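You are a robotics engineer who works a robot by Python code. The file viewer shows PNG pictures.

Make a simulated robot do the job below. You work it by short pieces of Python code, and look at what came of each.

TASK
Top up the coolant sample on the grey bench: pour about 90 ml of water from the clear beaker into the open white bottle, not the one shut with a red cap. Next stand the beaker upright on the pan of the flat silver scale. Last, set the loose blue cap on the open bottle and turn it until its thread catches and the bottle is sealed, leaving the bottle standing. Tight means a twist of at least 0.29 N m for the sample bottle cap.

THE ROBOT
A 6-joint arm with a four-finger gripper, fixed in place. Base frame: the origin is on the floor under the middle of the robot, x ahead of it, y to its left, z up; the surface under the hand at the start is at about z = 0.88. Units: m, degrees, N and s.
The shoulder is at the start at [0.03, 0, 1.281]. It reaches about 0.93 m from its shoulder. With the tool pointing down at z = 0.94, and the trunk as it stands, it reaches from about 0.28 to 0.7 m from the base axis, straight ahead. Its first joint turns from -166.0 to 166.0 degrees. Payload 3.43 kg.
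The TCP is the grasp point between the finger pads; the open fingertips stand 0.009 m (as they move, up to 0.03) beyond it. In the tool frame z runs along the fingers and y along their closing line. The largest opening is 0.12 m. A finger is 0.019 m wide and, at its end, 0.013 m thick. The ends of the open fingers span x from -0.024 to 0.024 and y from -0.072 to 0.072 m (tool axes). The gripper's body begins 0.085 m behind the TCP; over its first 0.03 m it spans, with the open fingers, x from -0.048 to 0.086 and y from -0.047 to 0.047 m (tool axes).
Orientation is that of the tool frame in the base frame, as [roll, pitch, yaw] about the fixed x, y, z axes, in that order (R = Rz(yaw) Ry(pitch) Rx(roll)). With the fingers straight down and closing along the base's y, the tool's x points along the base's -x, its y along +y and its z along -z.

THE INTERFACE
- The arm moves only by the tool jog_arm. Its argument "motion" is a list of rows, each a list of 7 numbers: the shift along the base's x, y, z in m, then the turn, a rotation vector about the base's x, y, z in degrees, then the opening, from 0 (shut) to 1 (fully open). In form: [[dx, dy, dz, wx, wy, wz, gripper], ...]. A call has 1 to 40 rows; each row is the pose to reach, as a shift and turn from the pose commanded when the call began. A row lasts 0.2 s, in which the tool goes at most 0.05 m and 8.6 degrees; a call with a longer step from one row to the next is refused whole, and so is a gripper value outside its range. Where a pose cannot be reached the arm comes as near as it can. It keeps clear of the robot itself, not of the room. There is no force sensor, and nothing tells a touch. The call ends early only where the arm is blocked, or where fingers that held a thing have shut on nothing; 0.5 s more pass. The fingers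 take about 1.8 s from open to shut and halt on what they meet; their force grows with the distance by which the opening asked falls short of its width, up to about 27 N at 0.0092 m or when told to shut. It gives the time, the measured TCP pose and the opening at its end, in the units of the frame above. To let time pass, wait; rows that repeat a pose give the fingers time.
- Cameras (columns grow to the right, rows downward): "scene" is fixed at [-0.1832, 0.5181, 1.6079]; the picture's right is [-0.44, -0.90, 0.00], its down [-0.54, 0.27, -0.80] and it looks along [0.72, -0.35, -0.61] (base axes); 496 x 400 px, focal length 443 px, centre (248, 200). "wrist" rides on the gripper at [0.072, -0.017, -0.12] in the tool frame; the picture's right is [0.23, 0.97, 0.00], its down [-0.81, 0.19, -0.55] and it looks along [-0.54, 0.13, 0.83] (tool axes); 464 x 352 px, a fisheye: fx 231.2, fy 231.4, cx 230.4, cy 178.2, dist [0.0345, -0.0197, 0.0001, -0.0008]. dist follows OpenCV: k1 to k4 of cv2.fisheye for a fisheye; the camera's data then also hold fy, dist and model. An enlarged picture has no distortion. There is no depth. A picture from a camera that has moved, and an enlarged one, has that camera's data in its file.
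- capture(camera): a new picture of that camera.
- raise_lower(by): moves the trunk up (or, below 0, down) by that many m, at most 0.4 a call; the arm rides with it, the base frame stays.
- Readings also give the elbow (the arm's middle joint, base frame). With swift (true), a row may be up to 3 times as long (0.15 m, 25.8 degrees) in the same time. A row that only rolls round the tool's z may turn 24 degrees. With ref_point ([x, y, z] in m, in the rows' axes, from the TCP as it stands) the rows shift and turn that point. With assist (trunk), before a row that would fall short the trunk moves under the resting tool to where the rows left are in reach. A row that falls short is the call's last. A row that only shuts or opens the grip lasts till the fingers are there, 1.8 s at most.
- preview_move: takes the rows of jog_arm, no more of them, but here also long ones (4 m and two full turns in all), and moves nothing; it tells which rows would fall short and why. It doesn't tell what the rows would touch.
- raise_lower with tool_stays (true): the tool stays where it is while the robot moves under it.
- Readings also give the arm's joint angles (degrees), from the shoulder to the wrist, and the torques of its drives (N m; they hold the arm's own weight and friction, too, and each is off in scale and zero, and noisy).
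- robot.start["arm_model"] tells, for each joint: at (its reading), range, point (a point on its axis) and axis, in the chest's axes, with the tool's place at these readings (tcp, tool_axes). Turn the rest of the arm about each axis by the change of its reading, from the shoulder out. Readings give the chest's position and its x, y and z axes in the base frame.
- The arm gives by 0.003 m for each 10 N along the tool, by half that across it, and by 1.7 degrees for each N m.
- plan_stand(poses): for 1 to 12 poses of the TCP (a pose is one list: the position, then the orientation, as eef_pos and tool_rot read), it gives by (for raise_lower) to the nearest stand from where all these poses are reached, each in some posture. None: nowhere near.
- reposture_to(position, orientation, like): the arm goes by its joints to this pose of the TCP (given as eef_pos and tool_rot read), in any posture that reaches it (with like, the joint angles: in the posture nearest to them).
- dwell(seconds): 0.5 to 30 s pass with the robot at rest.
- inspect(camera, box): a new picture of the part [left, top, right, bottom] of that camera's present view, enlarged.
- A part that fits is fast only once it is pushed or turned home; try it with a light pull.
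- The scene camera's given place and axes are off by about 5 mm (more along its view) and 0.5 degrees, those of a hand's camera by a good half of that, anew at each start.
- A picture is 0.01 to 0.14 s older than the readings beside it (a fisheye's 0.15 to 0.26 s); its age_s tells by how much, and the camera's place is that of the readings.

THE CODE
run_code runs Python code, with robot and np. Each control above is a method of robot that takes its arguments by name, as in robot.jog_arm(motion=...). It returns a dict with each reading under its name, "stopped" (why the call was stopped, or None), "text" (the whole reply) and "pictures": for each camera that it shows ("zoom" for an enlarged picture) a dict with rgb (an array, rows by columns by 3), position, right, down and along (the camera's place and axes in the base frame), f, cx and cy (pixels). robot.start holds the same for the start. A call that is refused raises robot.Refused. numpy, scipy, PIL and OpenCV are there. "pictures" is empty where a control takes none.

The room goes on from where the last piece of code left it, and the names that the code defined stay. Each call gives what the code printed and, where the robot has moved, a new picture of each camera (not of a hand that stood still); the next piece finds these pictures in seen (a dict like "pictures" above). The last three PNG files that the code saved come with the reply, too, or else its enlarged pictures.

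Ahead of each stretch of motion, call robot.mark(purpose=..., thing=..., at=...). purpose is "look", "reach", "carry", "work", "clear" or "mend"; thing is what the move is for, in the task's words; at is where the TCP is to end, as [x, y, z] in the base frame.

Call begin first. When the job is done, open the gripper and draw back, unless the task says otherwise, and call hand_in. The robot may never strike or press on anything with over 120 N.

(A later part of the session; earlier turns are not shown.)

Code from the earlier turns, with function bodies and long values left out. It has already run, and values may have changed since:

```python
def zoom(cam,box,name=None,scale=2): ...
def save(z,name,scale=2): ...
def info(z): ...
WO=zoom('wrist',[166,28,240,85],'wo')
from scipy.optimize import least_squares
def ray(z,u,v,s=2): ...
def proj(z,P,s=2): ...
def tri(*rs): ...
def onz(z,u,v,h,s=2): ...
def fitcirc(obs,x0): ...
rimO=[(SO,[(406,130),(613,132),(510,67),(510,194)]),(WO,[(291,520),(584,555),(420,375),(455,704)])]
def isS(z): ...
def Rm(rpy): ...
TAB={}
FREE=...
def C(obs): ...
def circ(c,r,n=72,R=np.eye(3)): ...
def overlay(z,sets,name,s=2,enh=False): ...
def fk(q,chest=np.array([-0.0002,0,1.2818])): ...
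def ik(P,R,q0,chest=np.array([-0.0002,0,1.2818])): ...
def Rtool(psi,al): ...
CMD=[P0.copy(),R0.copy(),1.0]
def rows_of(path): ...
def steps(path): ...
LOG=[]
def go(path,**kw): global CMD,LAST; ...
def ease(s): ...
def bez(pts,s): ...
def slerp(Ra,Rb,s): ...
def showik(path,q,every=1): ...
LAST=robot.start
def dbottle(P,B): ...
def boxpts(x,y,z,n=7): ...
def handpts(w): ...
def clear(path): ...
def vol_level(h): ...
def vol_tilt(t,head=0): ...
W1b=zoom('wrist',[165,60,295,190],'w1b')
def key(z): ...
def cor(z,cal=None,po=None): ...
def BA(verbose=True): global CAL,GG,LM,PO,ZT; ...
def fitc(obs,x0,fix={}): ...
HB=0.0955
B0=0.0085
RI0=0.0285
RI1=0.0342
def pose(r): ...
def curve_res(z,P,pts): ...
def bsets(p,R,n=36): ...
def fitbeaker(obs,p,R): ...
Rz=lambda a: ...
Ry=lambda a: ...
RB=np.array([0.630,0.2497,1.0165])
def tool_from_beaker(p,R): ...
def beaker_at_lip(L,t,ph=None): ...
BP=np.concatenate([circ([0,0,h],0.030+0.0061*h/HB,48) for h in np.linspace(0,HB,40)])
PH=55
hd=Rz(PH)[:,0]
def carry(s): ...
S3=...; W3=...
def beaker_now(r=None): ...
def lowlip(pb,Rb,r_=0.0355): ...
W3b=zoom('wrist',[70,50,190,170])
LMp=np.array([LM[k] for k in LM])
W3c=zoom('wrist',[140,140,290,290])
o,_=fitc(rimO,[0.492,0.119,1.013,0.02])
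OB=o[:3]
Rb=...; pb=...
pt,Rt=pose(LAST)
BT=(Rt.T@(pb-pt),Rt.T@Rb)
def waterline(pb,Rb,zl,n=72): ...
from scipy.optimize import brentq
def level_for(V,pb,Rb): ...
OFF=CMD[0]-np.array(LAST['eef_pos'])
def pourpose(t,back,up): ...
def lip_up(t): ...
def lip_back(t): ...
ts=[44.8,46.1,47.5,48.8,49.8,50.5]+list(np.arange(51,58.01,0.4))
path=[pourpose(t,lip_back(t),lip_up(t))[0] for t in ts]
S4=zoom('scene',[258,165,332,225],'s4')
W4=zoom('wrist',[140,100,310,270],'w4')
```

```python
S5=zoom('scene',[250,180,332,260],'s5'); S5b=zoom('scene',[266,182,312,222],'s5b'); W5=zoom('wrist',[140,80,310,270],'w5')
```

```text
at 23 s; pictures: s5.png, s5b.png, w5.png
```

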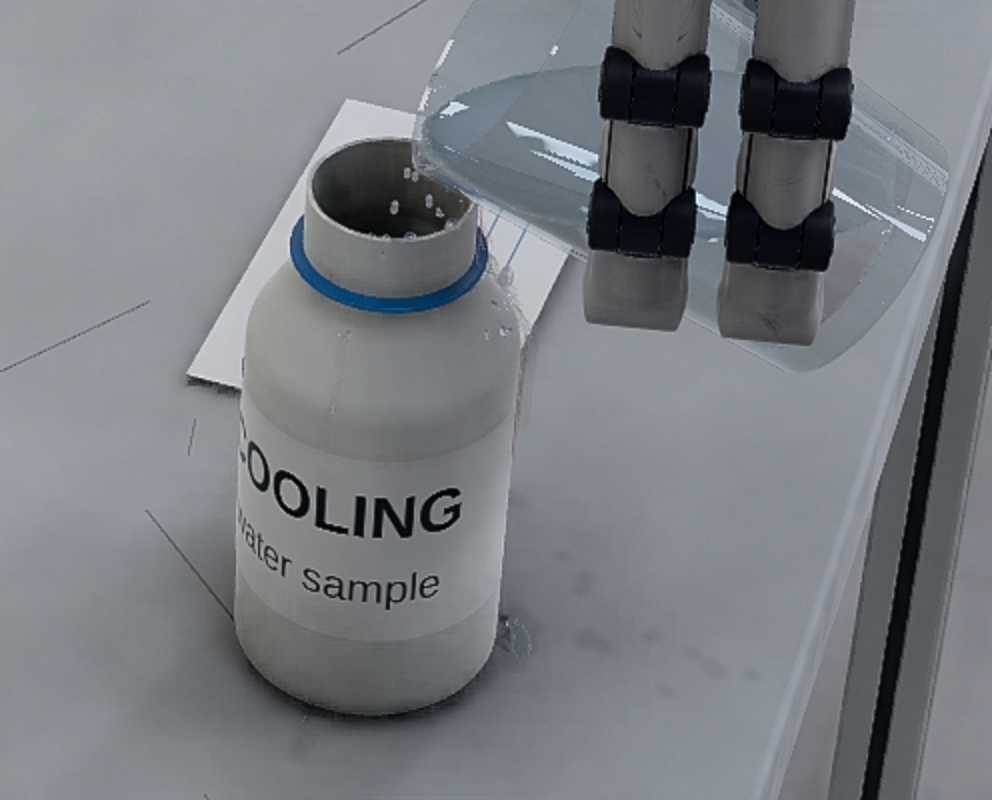

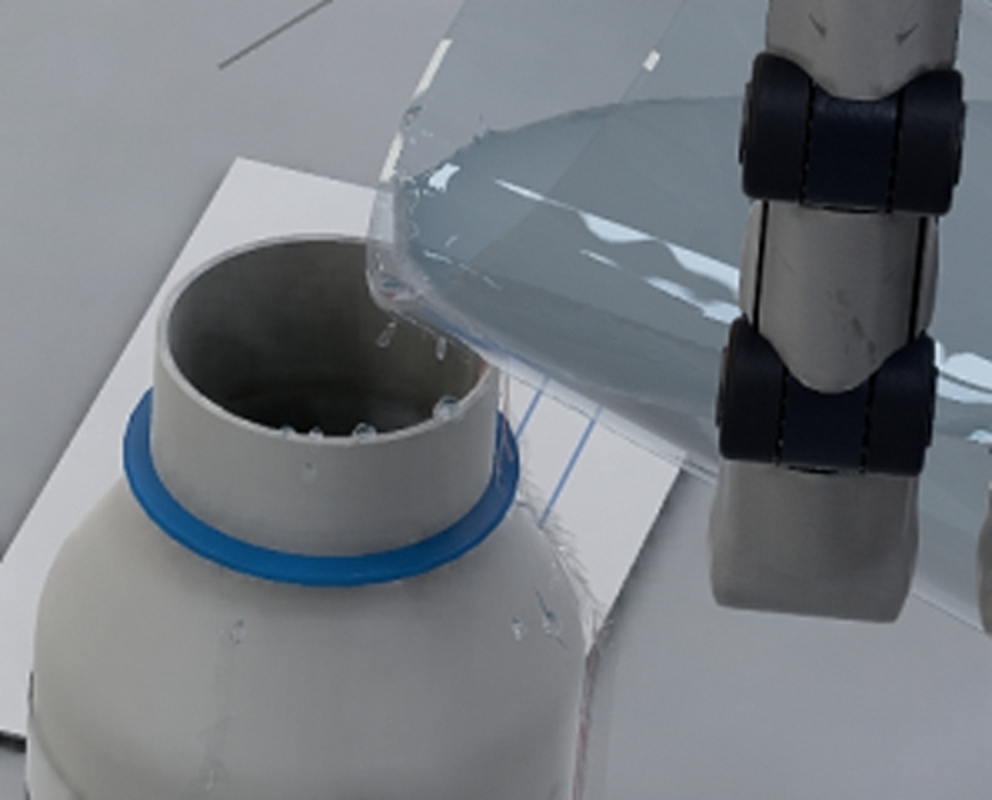

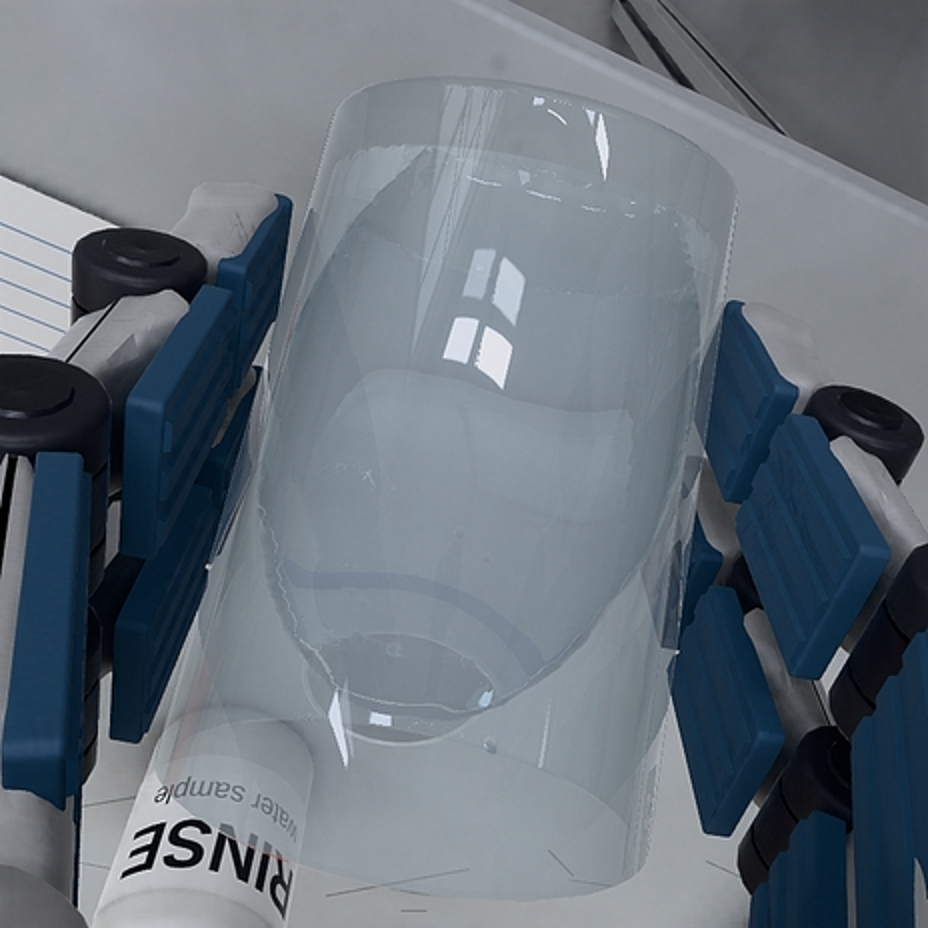

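```python
def fitlevel(obs,pb,Rb):
    obs=C(obs); zl=lowlip(pb,Rb,RI1)[2]
    def wl(z):
        a=np.linspace(0,2*np.pi,240,endpoint=False); u=np.outer(np.cos(a),Rb[:,0])+np.outer(np.sin(a),Rb[:,1])
        A=pb+Rb[:,2]*B0+u*(RI0-0.0002); B=pb+Rb[:,2]*HB+u*(RI1-0.0002); t=(z-A[:,2])/(B[:,2]-A[:,2]); return A+t[:,None]*(B-A)
    f=lambda x: np.concatenate([curve_res(z,wl(zl+x[0]),p) for z,p in obs])
    h0=min(np.arange(-0.085,0.006,0.004),key=lambda h:(f([h])**2).sum())
    s=least_squares(f,[h0],x_scale=0.001); t=np.degrees(np.arccos(Rb[2,2]))
    return round(t,2),round(s.x[0]*1000,2),round(vol_tilt(t,s.x[0]),1),np.round(s.fun,1)
b3=beaker_now(LOG[-2]); b4=beaker_now()
print('44w',fitlevel([(W3c,[(263,240),(480,468),(700,405),(803,230),(700,50),(330,95)])],*b3))
print('44s',fitlevel([(S3,[(392,470),(440,418),(560,400)])],*b3))
print('w4',fitlevel([(W4,[(425,60),(360,122),(300,205),(232,420),(245,590),(300,680),(600,600),(680,490),(722,240),(700,150)])],*b4))
print('s4',fitlevel([(S4,[(400,297),(480,273),(570,266)])],*b4))
print('w5',fitlevel([(W5,[(432,150),(375,205),(310,310),(260,490),(290,630),(590,640),(700,320)])],*b4))
print('s5',fitlevel([(S5b,[(490,132),(600,105),(700,98)])],*b4))
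for t,b,u in [(58,0.0045,0.014),(58,-0.002,0.0165),(60,-0.003,0.016),(66,-0.003,0.0135),(74,-0.003,0.0105),(55,-0.003,0.02),(45,0,0.028)]: print(t,b,u,pourpose(t,b,u)[1:])
S6=zoom('scene',[250,180,332,260],'s6');W6=zoom('wrist',[140,80,310,270],'w6')
```

```text
44w (np.float64(44.12), np.float64(-5.58), np.float64(133.5), array([0.1, 1.4, 1.1, 0.1, 1.6, 0.4]))
44s (np.float64(44.12), np.float64(-6.98), np.float64(127.4), array([ 0.3, -0.2, -0.1]))
w4 (np.float64(57.72), np.float64(3.57), np.float64(118.1), array([ 2.3,  2.4,  1.9,  1.7,  1.7,  2.3,  1.5, -0.7, -0.3,  0.5]))
s4 (np.float64(57.72), np.float64(3.63), np.float64(118.4), array([ 1.2, -0.5, -1. ]))
w5 (np.float64(57.72), np.float64(3.04), np.float64(115.2), array([ 1.9,  2.2,  2.3,  1.8,  3.9,  0.4, -1.1]))
s5 (np.float64(57.72), np.float64(0.66), np.float64(102.3), array([ 0.2, -0.2, -0. ]))
58 0.0045 0.014 (np.float64(0.00460808856564806), np.float64(0.036))
58 -0.002 0.0165 (np.float64(0.003720266008006545), np.float64(0.031))
60 -0.003 0.016 (np.float64(0.00376723625459333), np.float64(0.031))
66 -0.003 0.0135 (np.float64(0.004392939910520563), np.float64(0.032))
74 -0.003 0.0105 (np.float64(0.004855638915624154), np.float64(0.033))
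55 -0.003 0.02 (np.float64(0.004782610895267611), np.float64(0.03))
45 0 0.028 (np.float64(0.007631814990010058), np.float64(0.03))
at 26 s; pictures: s6.png, w6.png
```

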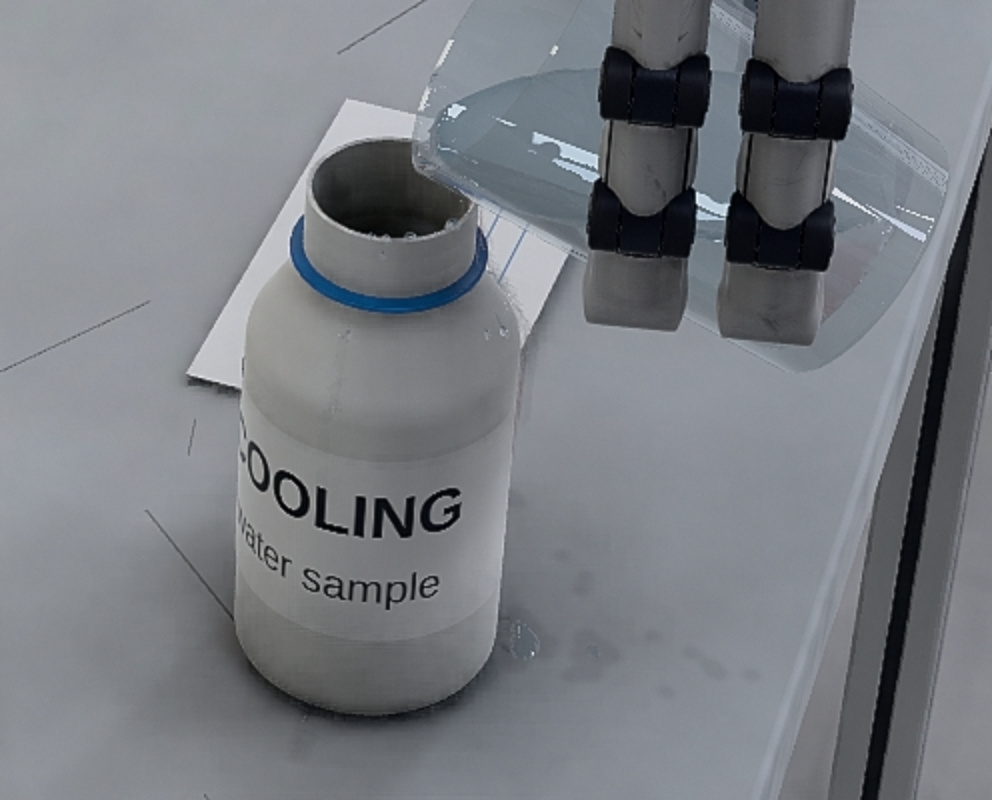

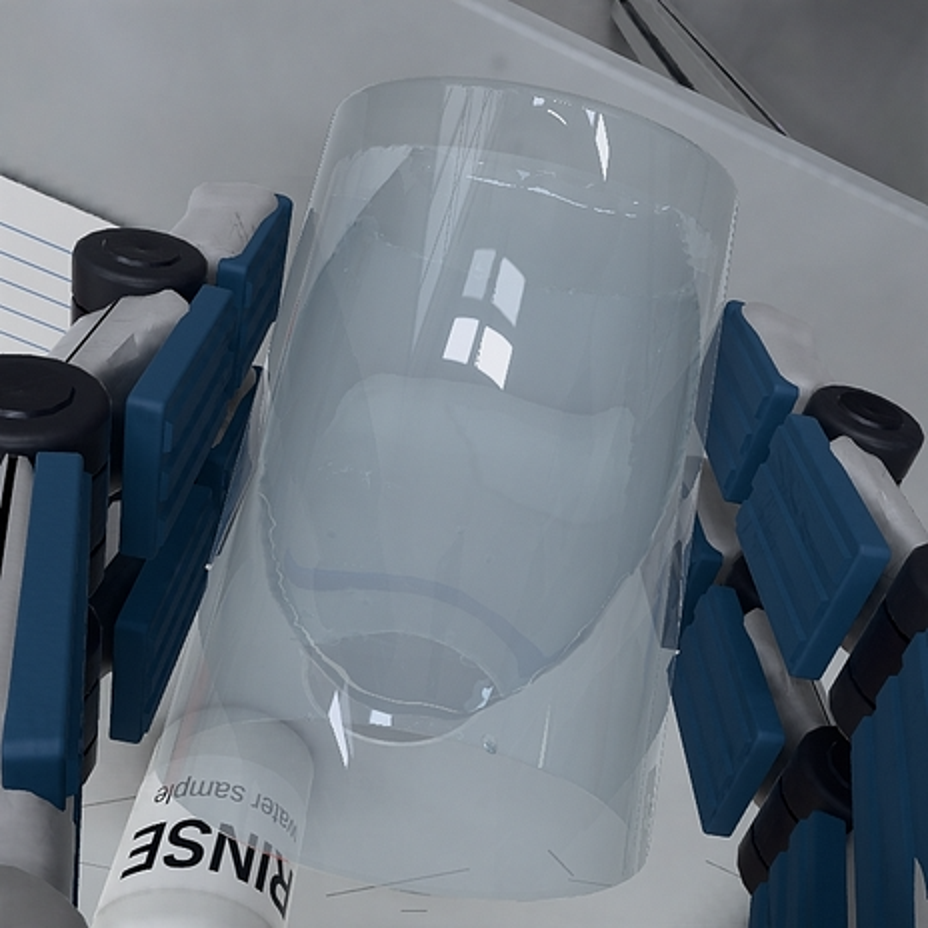

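```python
from scipy.interpolate import RegularGridInterpolator
tg=np.arange(40,86,1.0); hg=np.arange(-0.03,0.0141,0.001)
VT=np.array([[vol_tilt(t,h) for h in hg] for t in tg])
def head(t,V):
    i=int(np.clip(t-40,0,len(tg)-2)); f=t-tg[i]; return np.interp(V,VT[i]*(1-f)+VT[i+1]*f,hg)*1000
def sim(ts,t0,V,n,q4,extra=0.0,pr=False):
    T=np.arange(len(ts)+1)*0.2; A=np.r_[t0,ts]; out=[]
    for k,t in enumerate(np.arange(0,T[-1]+extra,0.02)):
        a=np.interp(t,T,A); h=max(head(max(a,40),V),0); Q=q4*(h/4)**n; V-=Q*0.02
        if k%10==0: out.append(Q)
    if pr: print(np.round(out,0))
    return round(V,1),round(h,2)
ts1=np.array([44.8,46.1,47.5,48.8,49.8,50.5]+list(np.arange(51,58.01,0.4)))
for n in (1,1.5,2):
    for q4 in (6,8,11): print(n,q4,[sim(ts1,44,133,n,q4,e) for e in (0.5,4.1,7)])
ts2=[58.6,61,63.2,64.5]+list(np.arange(65.3,75.8,0.8))+[75.2,71.5,66,60]
print(ts2)
for n in (1,1.5,2):
    for q4 in (6,8,11): print(n,q4,sim(ts2,57.8,99,n,q4,0,q4==8))
print('s6',fitlevel([(S6,[(480,88),(540,71),(595,68)])],*b4),'s5',fitlevel([(S5,[(480,82),(540,66),(595,64)])],*b4))
```

```text
1 6 [(np.float64(117.5), np.float64(3.56)), (np.float64(105.4), np.float64(1.32)), (np.float64(101.5), np.float64(0.58))]
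1 8 [(np.float64(114.3), np.float64(2.98)), (np.float64(102.5), np.float64(0.79)), (np.float64(99.8), np.float64(0.26))]
1 11 [(np.float64(110.7), np.float64(2.32)), (np.float64(100.3), np.float64(0.36)), (np.float64(98.8), np.float64(0.08))]
1.5 6 [(np.float64(118.3), np.float64(3.72)), (np.float64(107.5), np.float64(1.7)), (np.float64(104.0), np.float64(1.06))]
1.5 8 [(np.float64(115.7), np.float64(3.23)), (np.float64(105.1), np.float64(1.27)), (np.float64(102.3), np.float64(0.74))]
1.5 11 [(np.float64(112.7), np.float64(2.69)), (np.float64(103.0), np.float64(0.87)), (np.float64(100.9), np.float64(0.48))]
2 6 [(np.float64(118.7), np.float64(3.78)), (np.float64(108.8), np.float64(1.95)), (np.float64(105.9), np.float64(1.4))]
2 8 [(np.float64(116.4), np.float64(3.36)), (np.float64(106.9), np.float64(1.59)), (np.float64(104.3), np.float64(1.11))]
2 11 [(np.float64(113.9), np.float64(2.9)), (np.float64(105.0), np.float64(1.25)), (np.float64(102.9), np.float64(0.85))]
[58.6, 61, 63.2, 64.5, np.float64(65.3), np.float64(66.1), np.float64(66.89999999999999), np.float64(67.69999999999999), np.float64(68.49999999999999), np.float64(69.29999999999998), np.float64(70.09999999999998), np.float64(70.89999999999998), np.float64(71.69999999999997), np.float64(72.49999999999997), np.float64(73.29999999999997), np.float64(74.09999999999997), np.float64(74.89999999999996), np.float64(75.69999999999996), 75.2, 71.5, 66, 60]
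1 6 (np.float64(57.4), 0)
[ 0.  2.  6.  9. 11. 12. 12. 13. 13. 14. 14. 14. 15. 15. 15. 15. 15. 15. 16. 13.  6.  0.]
1 8 (np.float64(50.2), 0)
1 11 (np.float64(42.5), 0)
1.5 6 (np.float64(50.6), 0)
[ 0.  1.  5. 10. 13. 14. 15. 15. 16. 16. 16. 17. 17. 17. 17. 17. 17. 17. 17. 13.  3.  0.]
1.5 8 (np.float64(45.1), 0)
1.5 11 (np.float64(39.9), 0)
2 6 (np.float64(46.2), 0)
[ 0.  0.  5. 11. 15. 16. 17. 17. 17. 18. 18. 18. 18. 18. 18. 17. 17. 17. 17. 11.  1.  0.]
2 8 (np.float64(42.3), 0)
2 11 (np.float64(38.7), 0)
s6 (np.float64(57.72), np.float64(0.42), np.float64(101.0), array([ 0.7, -0.5, -0.4])) s5 (np.float64(57.72), np.float64(1.29), np.float64(105.7), array([ 0.7, -0.5, -0.3]))
at 26 s; pictures: none, as the robot has not moved
```

```python
ts2=[58.6,61,63.2,64.5]+list(np.arange(65.3,77.4,0.8))+[76.8,73,67,60,54,51,50]
for n,q4 in [(1,6),(1,8),(1.5,6),(1.5,8),(2,6)]: print(n,q4,sim(ts2,57.8,100,n,q4))
k=int(np.argmax(ts2)); path=[]; cl=[]
for i,t in enumerate(ts2):
    if i<=k+2: b=np.interp(i,[0,1,2],[0.001,-0.002,-0.003]); u=np.interp(t,[58,61,66,74,78],[0.0158,0.0158,0.0135,0.0105,0.0095])
    else: b=np.interp(t,[50,60,67],[0.003,-0.002,-0.003]); u=np.interp(t,[50,60,67],[0.025,0.018,0.0145])
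    a=pourpose(t,b,u); path.append(a[0]); cl.append(a[1])
print(np.array(cl),steps(path))
r=go(path)
S7=zoom('scene',[250,175,350,256],'s7');W7=zoom('wrist',[140,80,310,270],'w7')
```

```text
1 6 (np.float64(52.0), 0)
1 8 (np.float64(44.1), 0)
1.5 6 (np.float64(44.3), 0)
1.5 8 (np.float64(38.7), 0)
2 6 (np.float64(39.8), 0)
[0.0048 0.0045 0.0042 0.0043 0.0043 0.0044 0.0045 0.0045 0.0045 0.0046 0.0046 0.0047 0.0047 0.0048 0.0048 0.0049 0.005  0.0052 0.0053 0.0055 0.0054
 0.0048 0.0057 0.006  0.0083 0.0094 0.0098] (27, np.float64(0.005513941105945522), np.float64(7.000000000000009))
time_s: 31.4
eef_pos: [0.4509, 0.0619, 1.044]
tool_rot: [-179.8, 7.1, -124.4]
grip_width: 0.0656
joint angles: [-5.3, 32.3, 0.0, 119.8, 13.3, 23.9, -62.2]
joint torques: [-1.46, -18.53, 0.17, -5.49, 0.01, -0.2, 0.4]
elbow: [0.2498, 0.0204, 1.5602]
joints allow a turn about the tool's z of: [230.0, -110.0]
trunk travel left (down, up): [-0.193, 0.247]
chest position: [-0.0003, -0.0002, 1.2818]
chest axes: [[1.0, 0.0, 0.0001], [0.0, 1.0, 0.0002], [-0.0001, -0.0002, 1.0]]
err mm [-2.7945 -0.9268 -1.0928] deg [-0.1721 -0.2214  0.1813]
at 32 s; pictures: scene, wrist, s7.png, w7.png
```

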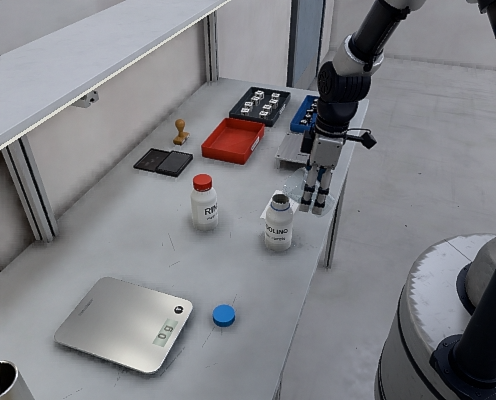

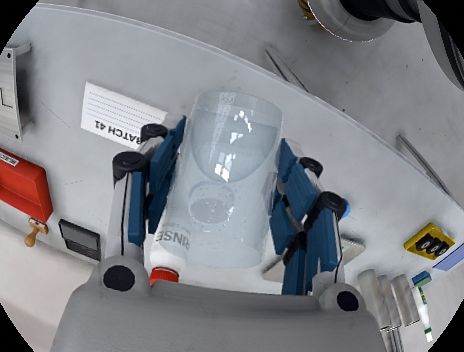

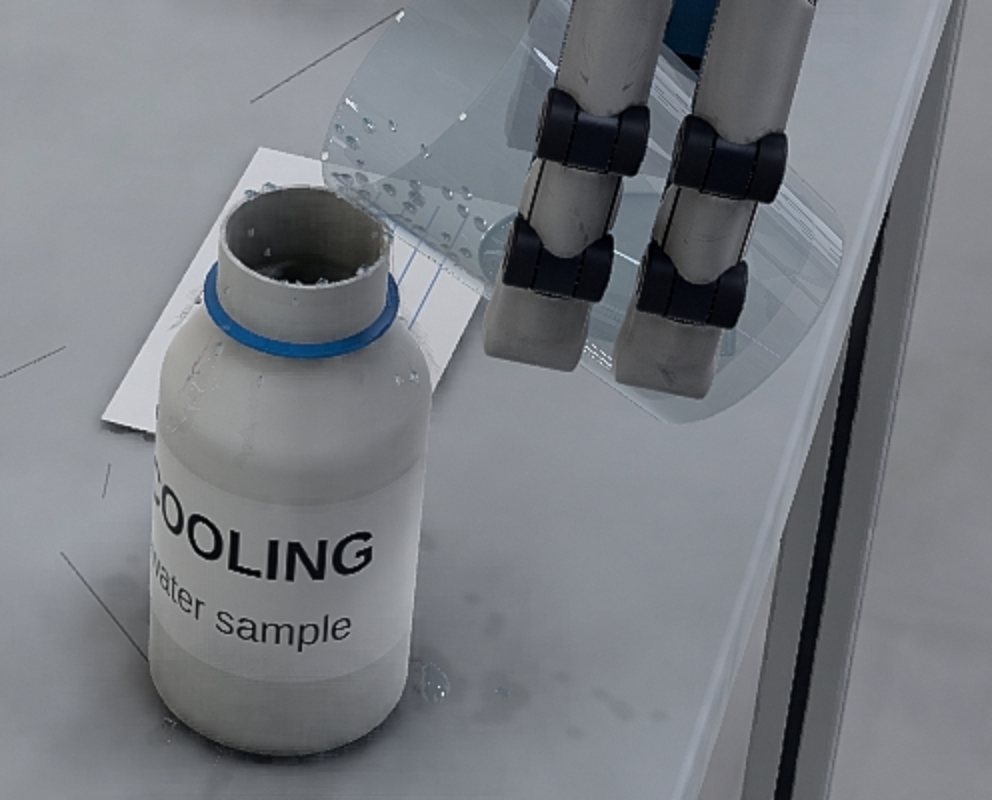

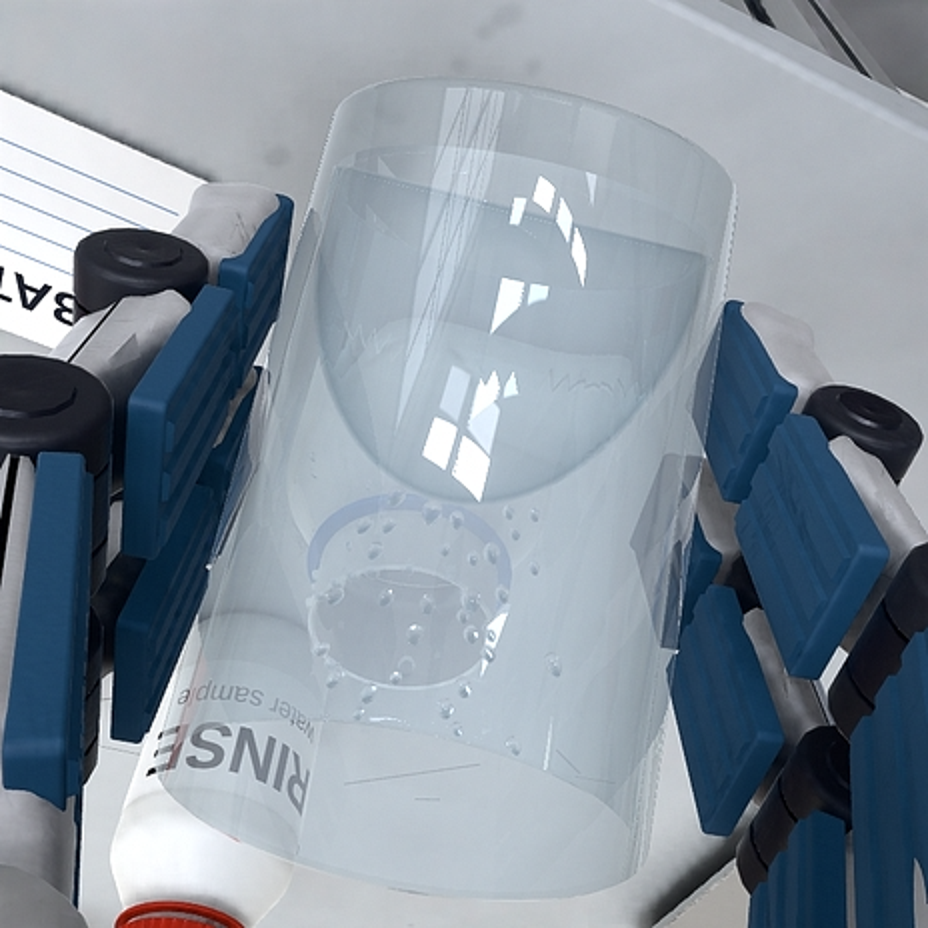

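```python
b7=beaker_now()
print('w7',fitlevel([(W7,[(337,167),(317,280),(335,400),(400,475),(480,503),(570,470),(650,390),(704,255)])],*b7))
print('s7',fitlevel([(S7,[(478,255),(495,225),(640,192)])],*b7))
S8=zoom('scene',[235,175,350,268],'s8');W8=zoom('wrist',[140,80,310,270])
overlay(W8,[waterline(*b7,level_for(V,*b7)) for V in (35,43,51)]+bsets(*b7),'w8')
```

```text
w7 (np.float64(50.02), np.float64(-24.55), np.float64(33.4), array([-1.1, -1.1, -1.4, -0.3, -0.4,  0.8,  1.6,  3. ]))
s7 (np.float64(50.02), np.float64(-24.35), np.float64(34.0), array([-0.8,  0.1,  0.9]))
at 33 s; pictures: s8.png, w8.png
```

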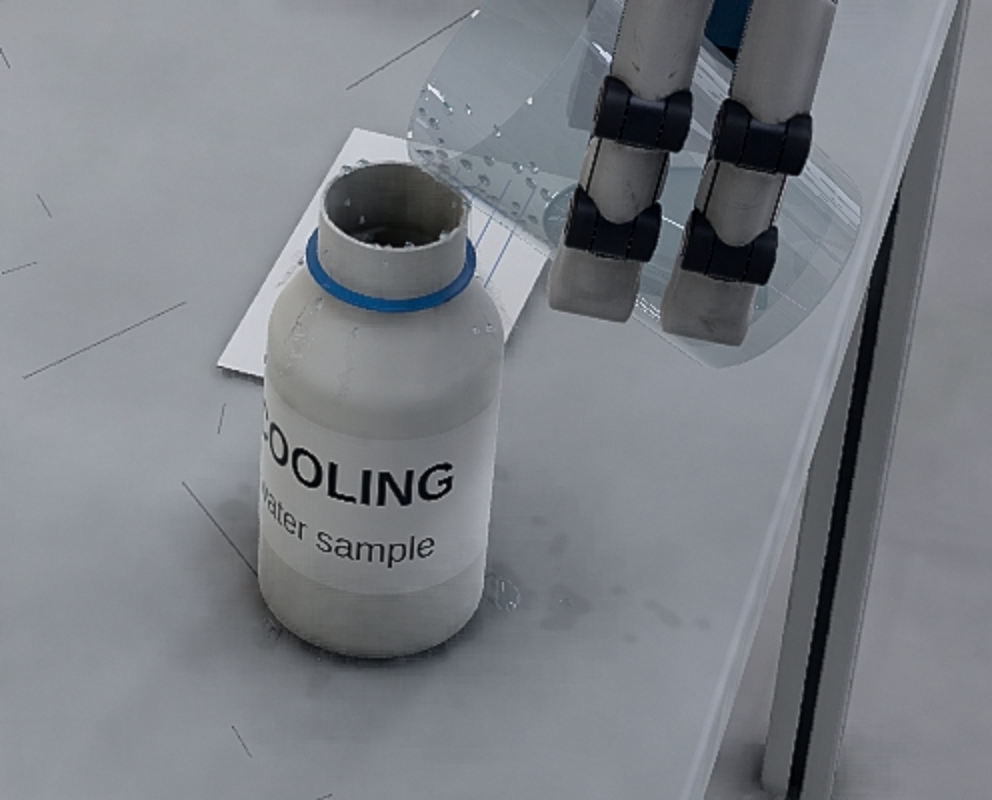

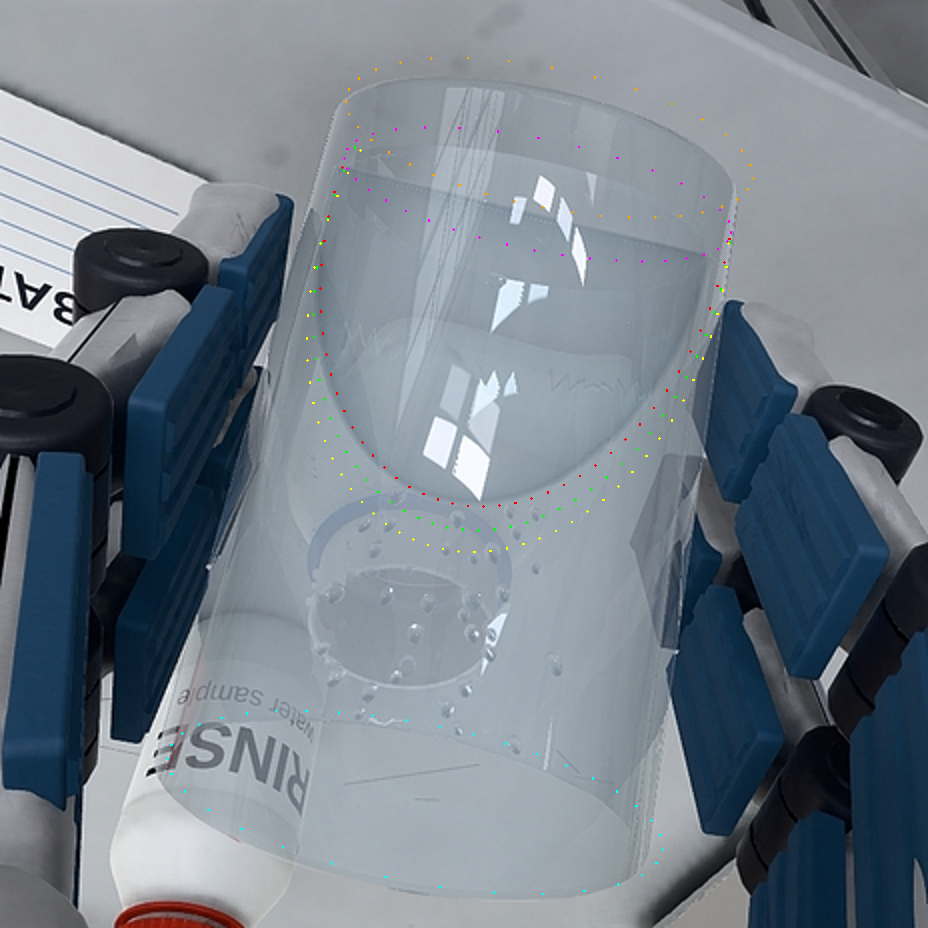

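```python
SC_=np.array([0.421,0.509,0.8993])
for ps in (75,85,95,105):
    a,b=tool_from_beaker(SC_,Rz(ps)); q=ik(a,b,np.array([-35,65,0,105,120,50,-160.])); print(ps,np.round(q),fk(q)[2][5],list(clear([(a,b,0.55)])))
for ps in (10,20,50):
    a,b=tool_from_beaker(SC_,Rz(ps)); q=ik(a,b,np.array([-55,65,0,105,0,-50,0.])); print(ps,np.round(q),fk(q)[2][5])
pc_,Rc_=CMD[0]-OFF+CMD[1]@BT[0],CMD[1]@BT[1]; print(pc_)
def plan2(ps,N=26,yaw=(0.3,0.9)):
    path=[];cl=[]
    for s in np.arange(1,N+1)/N:
        p=bez([pc_,pc_+[0.0,0.0,0.08],[0.46,0.10,1.12],[0.45,0.40,1.08],SC_+[0,0,0.13],SC_+[0,0,0.018]],ease(s))
        R=Rz(PH+(ps-PH)*ease((s-yaw[0])/(yaw[1]-yaw[0])))@Ry(50*(1-ease(s/0.5)))
        a,b=tool_from_beaker(p,R); path.append((a+OFF,b,0.0)); Q=BP@R.T+p
        cl.append([dbottle(Q,OB),dbottle(Q,RB),*list(clear([(a,b,0.55)]))[0]])
    return path,np.array(cl)
path,cl=plan2(88); print(cl.min(0),steps(path)); q=showik(path,np.array(LAST['joint angles']))
```

```text
75 [ -41.   66.    0.  101.  140.   47. -170.] [0.3657 0.2967 1.0816] [(np.float64(0.106), np.float64(0.167), np.float64(0.03))]
85 [ -38.   68.   -0.   95.  122.   47. -163.] [0.4034 0.2903 1.0816] [(np.float64(0.086), np.float64(0.131), np.float64(0.03))]
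95 [ -35.   70.    0.   88.  104.   48. -154.] [0.4416 0.2906 1.0816] [(np.float64(0.091), np.float64(0.095), np.float64(0.03))]
105 [ -34.   73.    0.   78.   88.   53. -145.] [0.4792 0.2975 1.0816] [(np.float64(0.091), np.float64(0.056), np.float64(0.03))]
10 [-70.  70.  -0.  88.  75. -48. -26.] [0.2052 0.4694 1.0816]
20 [-67.  67.   0.  96.  57. -47. -17.] [0.2154 0.4326 1.0816]
50 [-54.  65.   0. 106.   4. -48.  -1.] [0.2811 0.34   1.0816]
[0.4351 0.0394 1.0041]
[0.0121 0.1467 0.034  0.125  0.048 ] (26, np.float64(0.04515051993044481), np.float64(5.7578516158397886))
0 [0.4534 0.0624 1.0472] [ -5.  32.  -0. 120.  15.  24. -64.] wrist [0.4341 0.034  1.2929]
1 [0.4525 0.0612 1.0533] [ -4.  31.  -0. 121.  21.  23. -71.] wrist [0.4274 0.0246 1.2973]
2 [0.4512 0.0598 1.0624] [ -2.  29.  -0. 123.  30.  23. -81.] wrist [0.4175 0.0108 1.3032]
3 [0.4498 0.059  1.0737] [  1.  27.  -0. 126.  43.  23. -95.] wrist [ 0.4053 -0.0055  1.309 ]
4 [0.4484 0.0598 1.0861] [   3.   25.   -0.  128.   56.   24. -110.] wrist [ 0.3918 -0.0219  1.3134]
5 [0.4472 0.0635 1.0986] [   6.   23.    0.  131.   68.   27. -124.] wrist [ 0.3781 -0.036   1.315 ]
6 [0.4461 0.0716 1.1102] [   8.   22.    0.  133.   79.   31. -135.] wrist [ 0.365  -0.0452  1.3134]
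7 [0.4453 0.0853 1.1201] [   8.   22.    0.  135.   88.   36. -144.] wrist [ 0.3531 -0.0472  1.3083]
8 [0.4445 0.1056 1.1275] [   7.   23.    0.  137.   96.   40. -152.] wrist [ 0.3443 -0.0413  1.3003]
9 [0.4438 0.1328 1.132 ] [   5.   24.    0.  139.  103.   44. -158.] wrist [ 0.3396 -0.0272  1.2903]
10 [0.4432 0.1664 1.1335] [   1.   26.    0.  139.  109.   47. -162.] wrist [ 0.3392 -0.0049  1.2795]
11 [0.4425 0.2055 1.1318] [  -5.   28.    0.  138.  114.   49. -165.] wrist [0.3426 0.0251 1.2695]
12 [0.4418 0.2486 1.1273] [ -11.   30.    0.  136.  118.   49. -165.] wrist [0.3494 0.062  1.2619]
13 [0.4405 0.2932 1.1198] [ -17.   33.    0.  132.  121.   48. -165.] wrist [0.3579 0.102  1.2545]
14 [0.4385 0.3362 1.1096] [ -23.   36.    0.  128.  123.   47. -164.] wrist [0.3663 0.1409 1.2442]
15 [0.436  0.3759 1.097 ] [ -27.   39.    0.  123.  123.   46. -163.] wrist [0.3747 0.1768 1.2316]
16 [0.4332 0.4104 1.0824] [ -31.   43.    0.  118.  122.   45. -161.] wrist [0.3829 0.2083 1.2171]
17 [0.4305 0.4389 1.0664] [ -33.   47.    0.  113.  121.   45. -160.] wrist [0.3907 0.2344 1.2011]
18 [0.428  0.4609 1.0495] [ -35.   51.    0.  108.  119.   45. -159.] wrist [0.398  0.2548 1.1842]
19 [0.4259 0.4767 1.0324] [ -36.   54.    0.  104.  117.   45. -158.] wrist [0.4045 0.2695 1.167 ]
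20 [0.4244 0.4871 1.0156] [ -36.   58.    0.  101.  116.   45. -157.] wrist [0.41   0.2793 1.1503]
21 [0.4234 0.4932 1.0001] [ -37.   60.    0.   98.  115.   46. -157.] wrist [0.4139 0.2852 1.1348]
22 [0.4229 0.4963 0.9866] [ -37.   62.    0.   97.  114.   46. -157.] wrist [0.4159 0.2882 1.1213]
23 [0.4226 0.4975 0.9761] [ -37.   64.   -0.   96.  115.   46. -158.] wrist [0.4158 0.2894 1.1107]
24 [0.4225 0.4978 0.9692] [ -37.   65.   -0.   95.  115.   46. -159.] wrist [0.4157 0.2897 1.1039]
25 [0.4225 0.4978 0.9668] [ -37.   65.   -0.   95.  115.   46. -159.] wrist [0.4157 0.2897 1.1014]
at 33 s; pictures: none, as the robot has not moved
```

```python
path,cl=plan2(90,N=27,yaw=(0.25,0.85)); print(cl.min(0),steps(path))
robot.mark(purpose='carry',thing='clear beaker to the pan of the scale',at=[float(v) for v in tool_from_beaker(SC_,Rz(90))[0]])
r=go(path)
S9=zoom('scene',[48,232,212,384],'s9');W9=zoom('wrist',[140,80,310,270],'w9');W9b=zoom('wrist',[100,0,400,150],'w9b')
```

```text
[0.012  0.1475 0.034  0.119  0.048 ] (27, np.float64(0.043389460958494455), np.float64(5.53782897076986))
time_s: 38.5
eef_pos: [0.4205, 0.4974, 0.9662]
tool_rot: [-179.8, 57.3, -89.6]
grip_width: 0.0656
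joint angles: [-36.5, 65.8, 0.0, 93.8, 112.3, 47.1, -157.5]
joint torques: [-0.82, -25.2, 0.2, -4.94, 0.59, 2.0, 0.3]
elbow: [0.3018, 0.2019, 1.3928]
joints allow a turn about the tool's z of: [330.0, -10.0]
trunk travel left (down, up): [-0.193, 0.247]
chest position: [-0.0002, 0.0001, 1.2818]
chest axes: [[1.0, 0.0, 0.0], [0.0, 1.0, -0.0001], [0.0, 0.0001, 1.0]]
err mm [-2.417  -0.4554 -0.593 ] deg [ 0.184   0.1422 -0.0834]
at 39 s; pictures: scene, wrist, s9.png, w9.png, w9b.png
```

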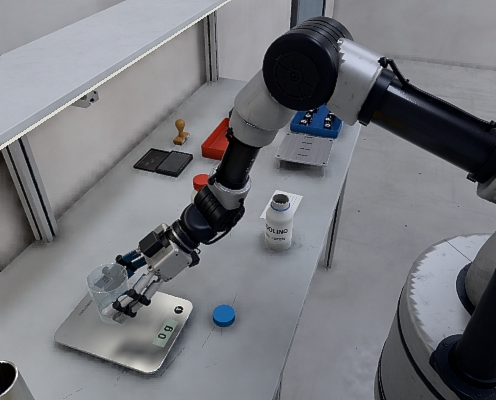

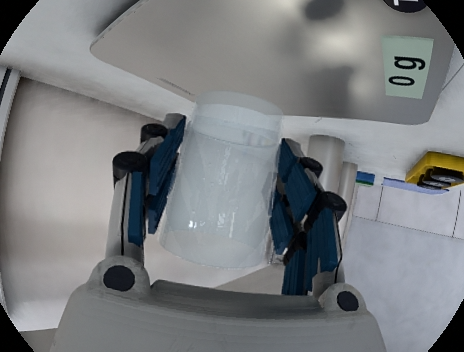

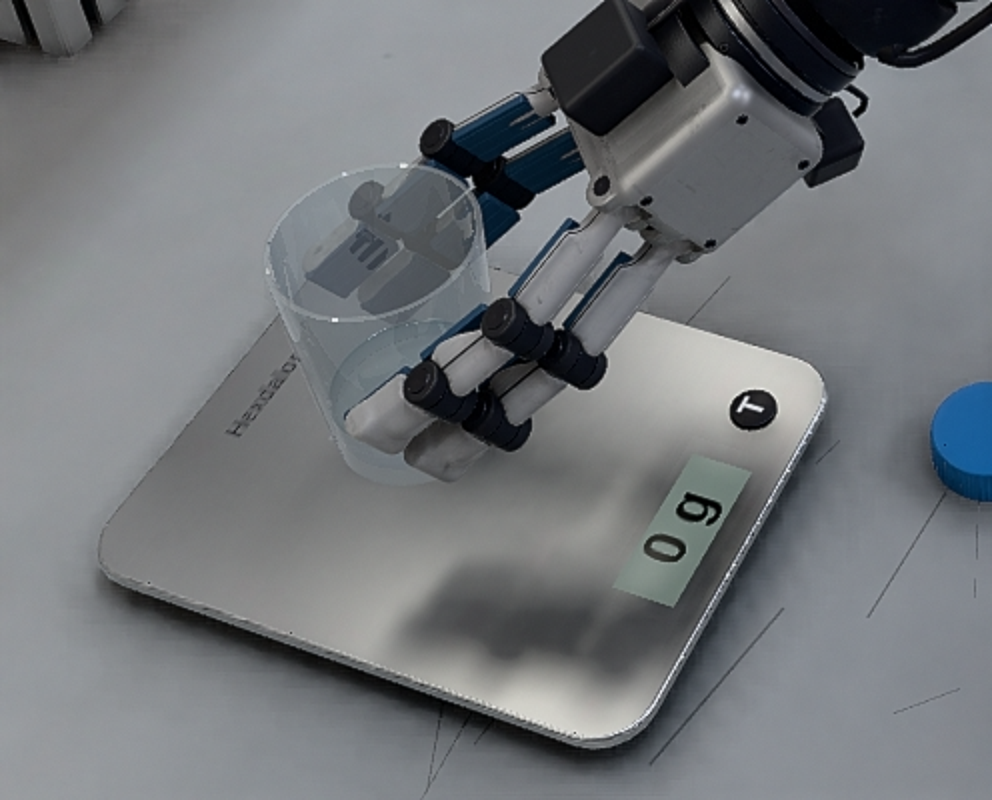

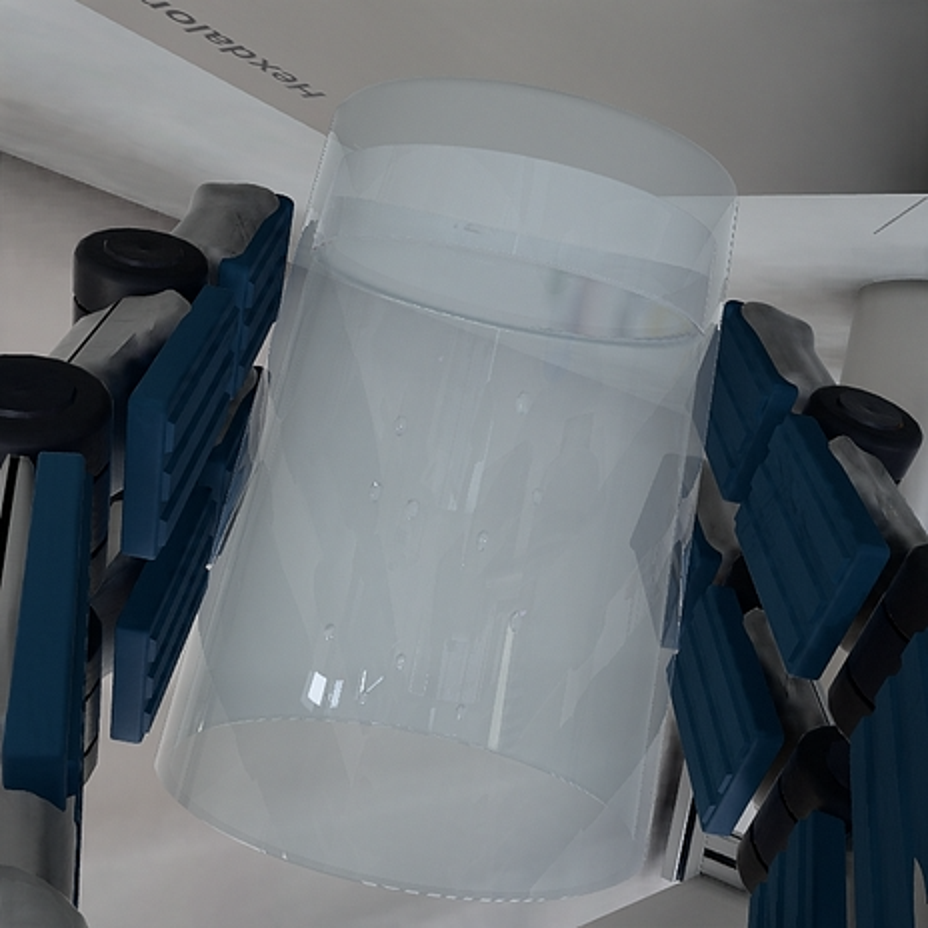

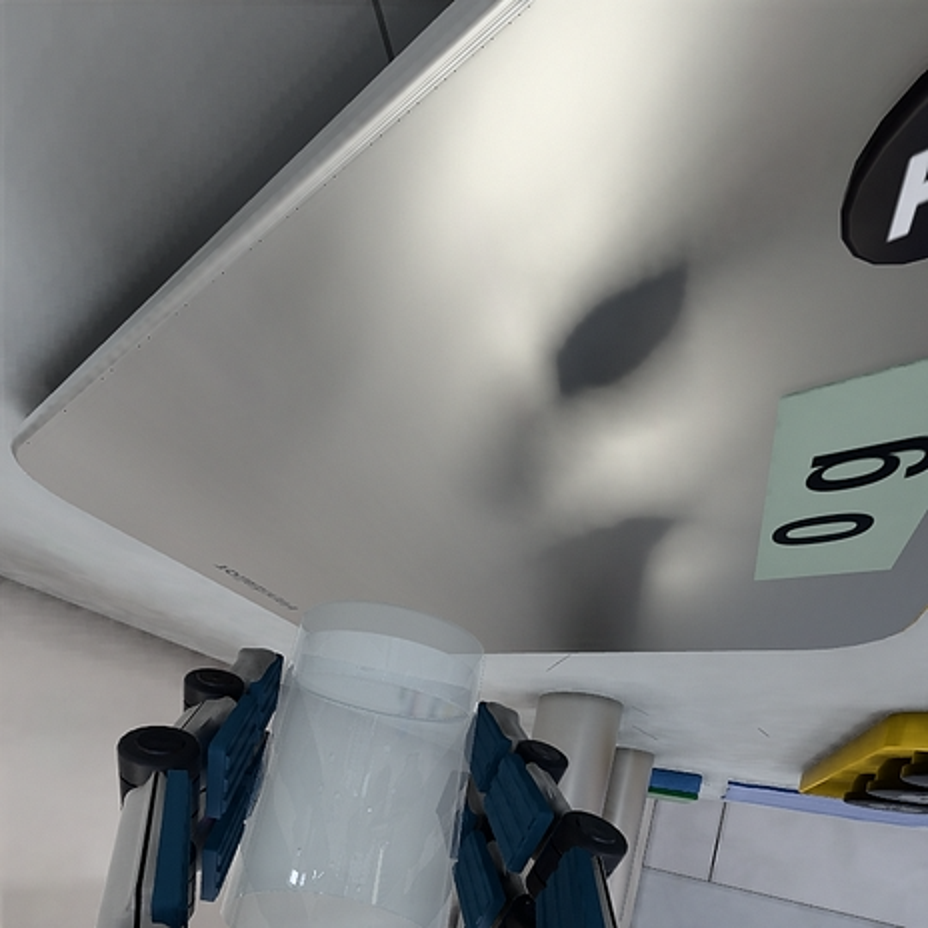

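```python
FREE['d1'].append((W9b,(779,397))); FREE['d4'].append((W9b,(754,580))); FREE['d3'].append((W9b,(892,569)))
BA()
pb,Rb=beaker_now()
pb2,Rb2=fitbeaker([(W9,'rim',[(155,765),(300,718),(480,745),(605,802),(640,862),(500,902),(285,857)]),(W9,'ob',[(440,77),(337,105),(620,108),(737,195)]),(W9,'ib',[(430,143),(600,174)]),(S9,'rim',[(265,258),(400,163),(335,322),(484,228)]),(S9,'ob',[(405,485)])],pb,Rb)
print(pb,pb2)
for h in (0.020,0.021,0.022,0.023,0.024):
    print(h,vol_level(h),np.round(curve_res(cor(W9),circ(pb2+Rb2[:,2]*h,0.0292,360),[(315,250),(480,323),(620,341),(520,258),(704,330)])+curve_res(cor(S9),circ(pb2+Rb2[:,2]*h,0.0292,360),[(420,320),(330,390)]),1))
zs=np.mean([LM[k][2] for k in ('d1','d2','d3','d4')])-0.0003
dz=zs-pb2[2]-0.0005; print('dz',dz)
Pa=CMD[0].copy()
if -0.024<dz<-0.014:
    path=[(Pa+[0,0,dz*f],CMD[1],0.0) for f in (0.2,0.55,0.8,0.93,1.0)]
    r=go(path)
    S10=zoom('scene',[48,232,212,384],'s10')
```

```text
cost 19.96352664104291 big []
CAL [-0.0029 -0.0037  0.0134 -0.0075 -0.0064 -0.0084  0.0012 -0.0033  0.0033 -0.002   0.0052 -0.0022] 
sd [0.0016 0.0016 0.0022 0.0013 0.0019 0.0014 0.0004 0.0007 0.0008 0.0019 0.0021 0.0014 0.0009] 
ZT 0.8804225374065154 
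G [ 0.0236  0.0046  0.0604  0.01    0.0244  0.0313 -0.0873  0.025   0.0725 -0.0205  0.0249  0.0735 -0.0543] 
PO [array([-0.0001, -0.0001, -0.    ,  0.0001, -0.0002,  0.0002]), array([-0.0002,  0.0002,  0.0003, -0.0003, -0.0005,  0.0001]), array([ 0.0003, -0.0001,  0.    ,  0.0001,  0.0016, -0.0006]), array([-0.0004,  0.0001, -0.0002, -0.0006, -0.0003,  0.0003])]
{'d1': array([0.3808, 0.4236, 0.8989]), 'd2': array([0.3641, 0.4067, 0.8991]), 'd3': array([0.3218, 0.4489, 0.8987]), 'd4': array([0.3388, 0.4656, 0.8986]), 'red': array([0.6303, 0.2495, 1.0154])}
shift [1.1279 3.3468 1.33  ] tilt [-0.1385 -1.0896] res [-0.11  0.77  0.85  0.   -1.4  -0.24 -0.96  0.88  0.39  0.77 -0.32  0.5   0.67  1.9   0.55 -0.5  -0.82  1.49]
[0.4194 0.5087 0.9186] [0.4205 0.512  0.9199]
0.02 30.127854056167898 [ 0.5 -0.9 -0.4  1.1 -0.2 -0.5  2. ]
0.021 32.82234238130112 [ 0.6 -0.   0.5 -0.2 -0.1  0.1  2.4]
0.022 35.528900062895836 [-0.3  0.8  1.4 -1.4 -0.8  0.8  2.7]
0.023 38.247554071581014 [-1.2  1.7  2.2 -2.6 -1.6  1.4  3. ]
0.024 40.97833137798562 [-2.2  2.5  3.1 -3.9 -2.5  2.1  3.3]
dz -0.021929347933403898
time_s: 39.8
eef_pos: [0.4221, 0.4967, 0.9468]
tool_rot: [-179.5, 57.2, -89.2]
grip_width: 0.0656
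joint angles: [-36.3, 68.7, 0.0, 91.7, 112.9, 47.4, -158.7]
joint torques: [-1.74, -21.81, 0.44, -4.51, 0.27, 1.22, 0.43]
elbow: [0.3058, 0.204, 1.3751]
joints allow a turn about the tool's z of: [330.0, -10.0]
trunk travel left (down, up): [-0.193, 0.247]
chest position: [-0.0003, -0.0003, 1.2818]
chest axes: [[1.0, 0.0, 0.0001], [0.0, 1.0, 0.0002], [-0.0001, -0.0002, 1.0]]
err mm [-0.817  -1.1554  1.9363] deg [ 0.0857 -0.0209  0.0644]
at 40 s; pictures: scene, wrist, s10.png
```

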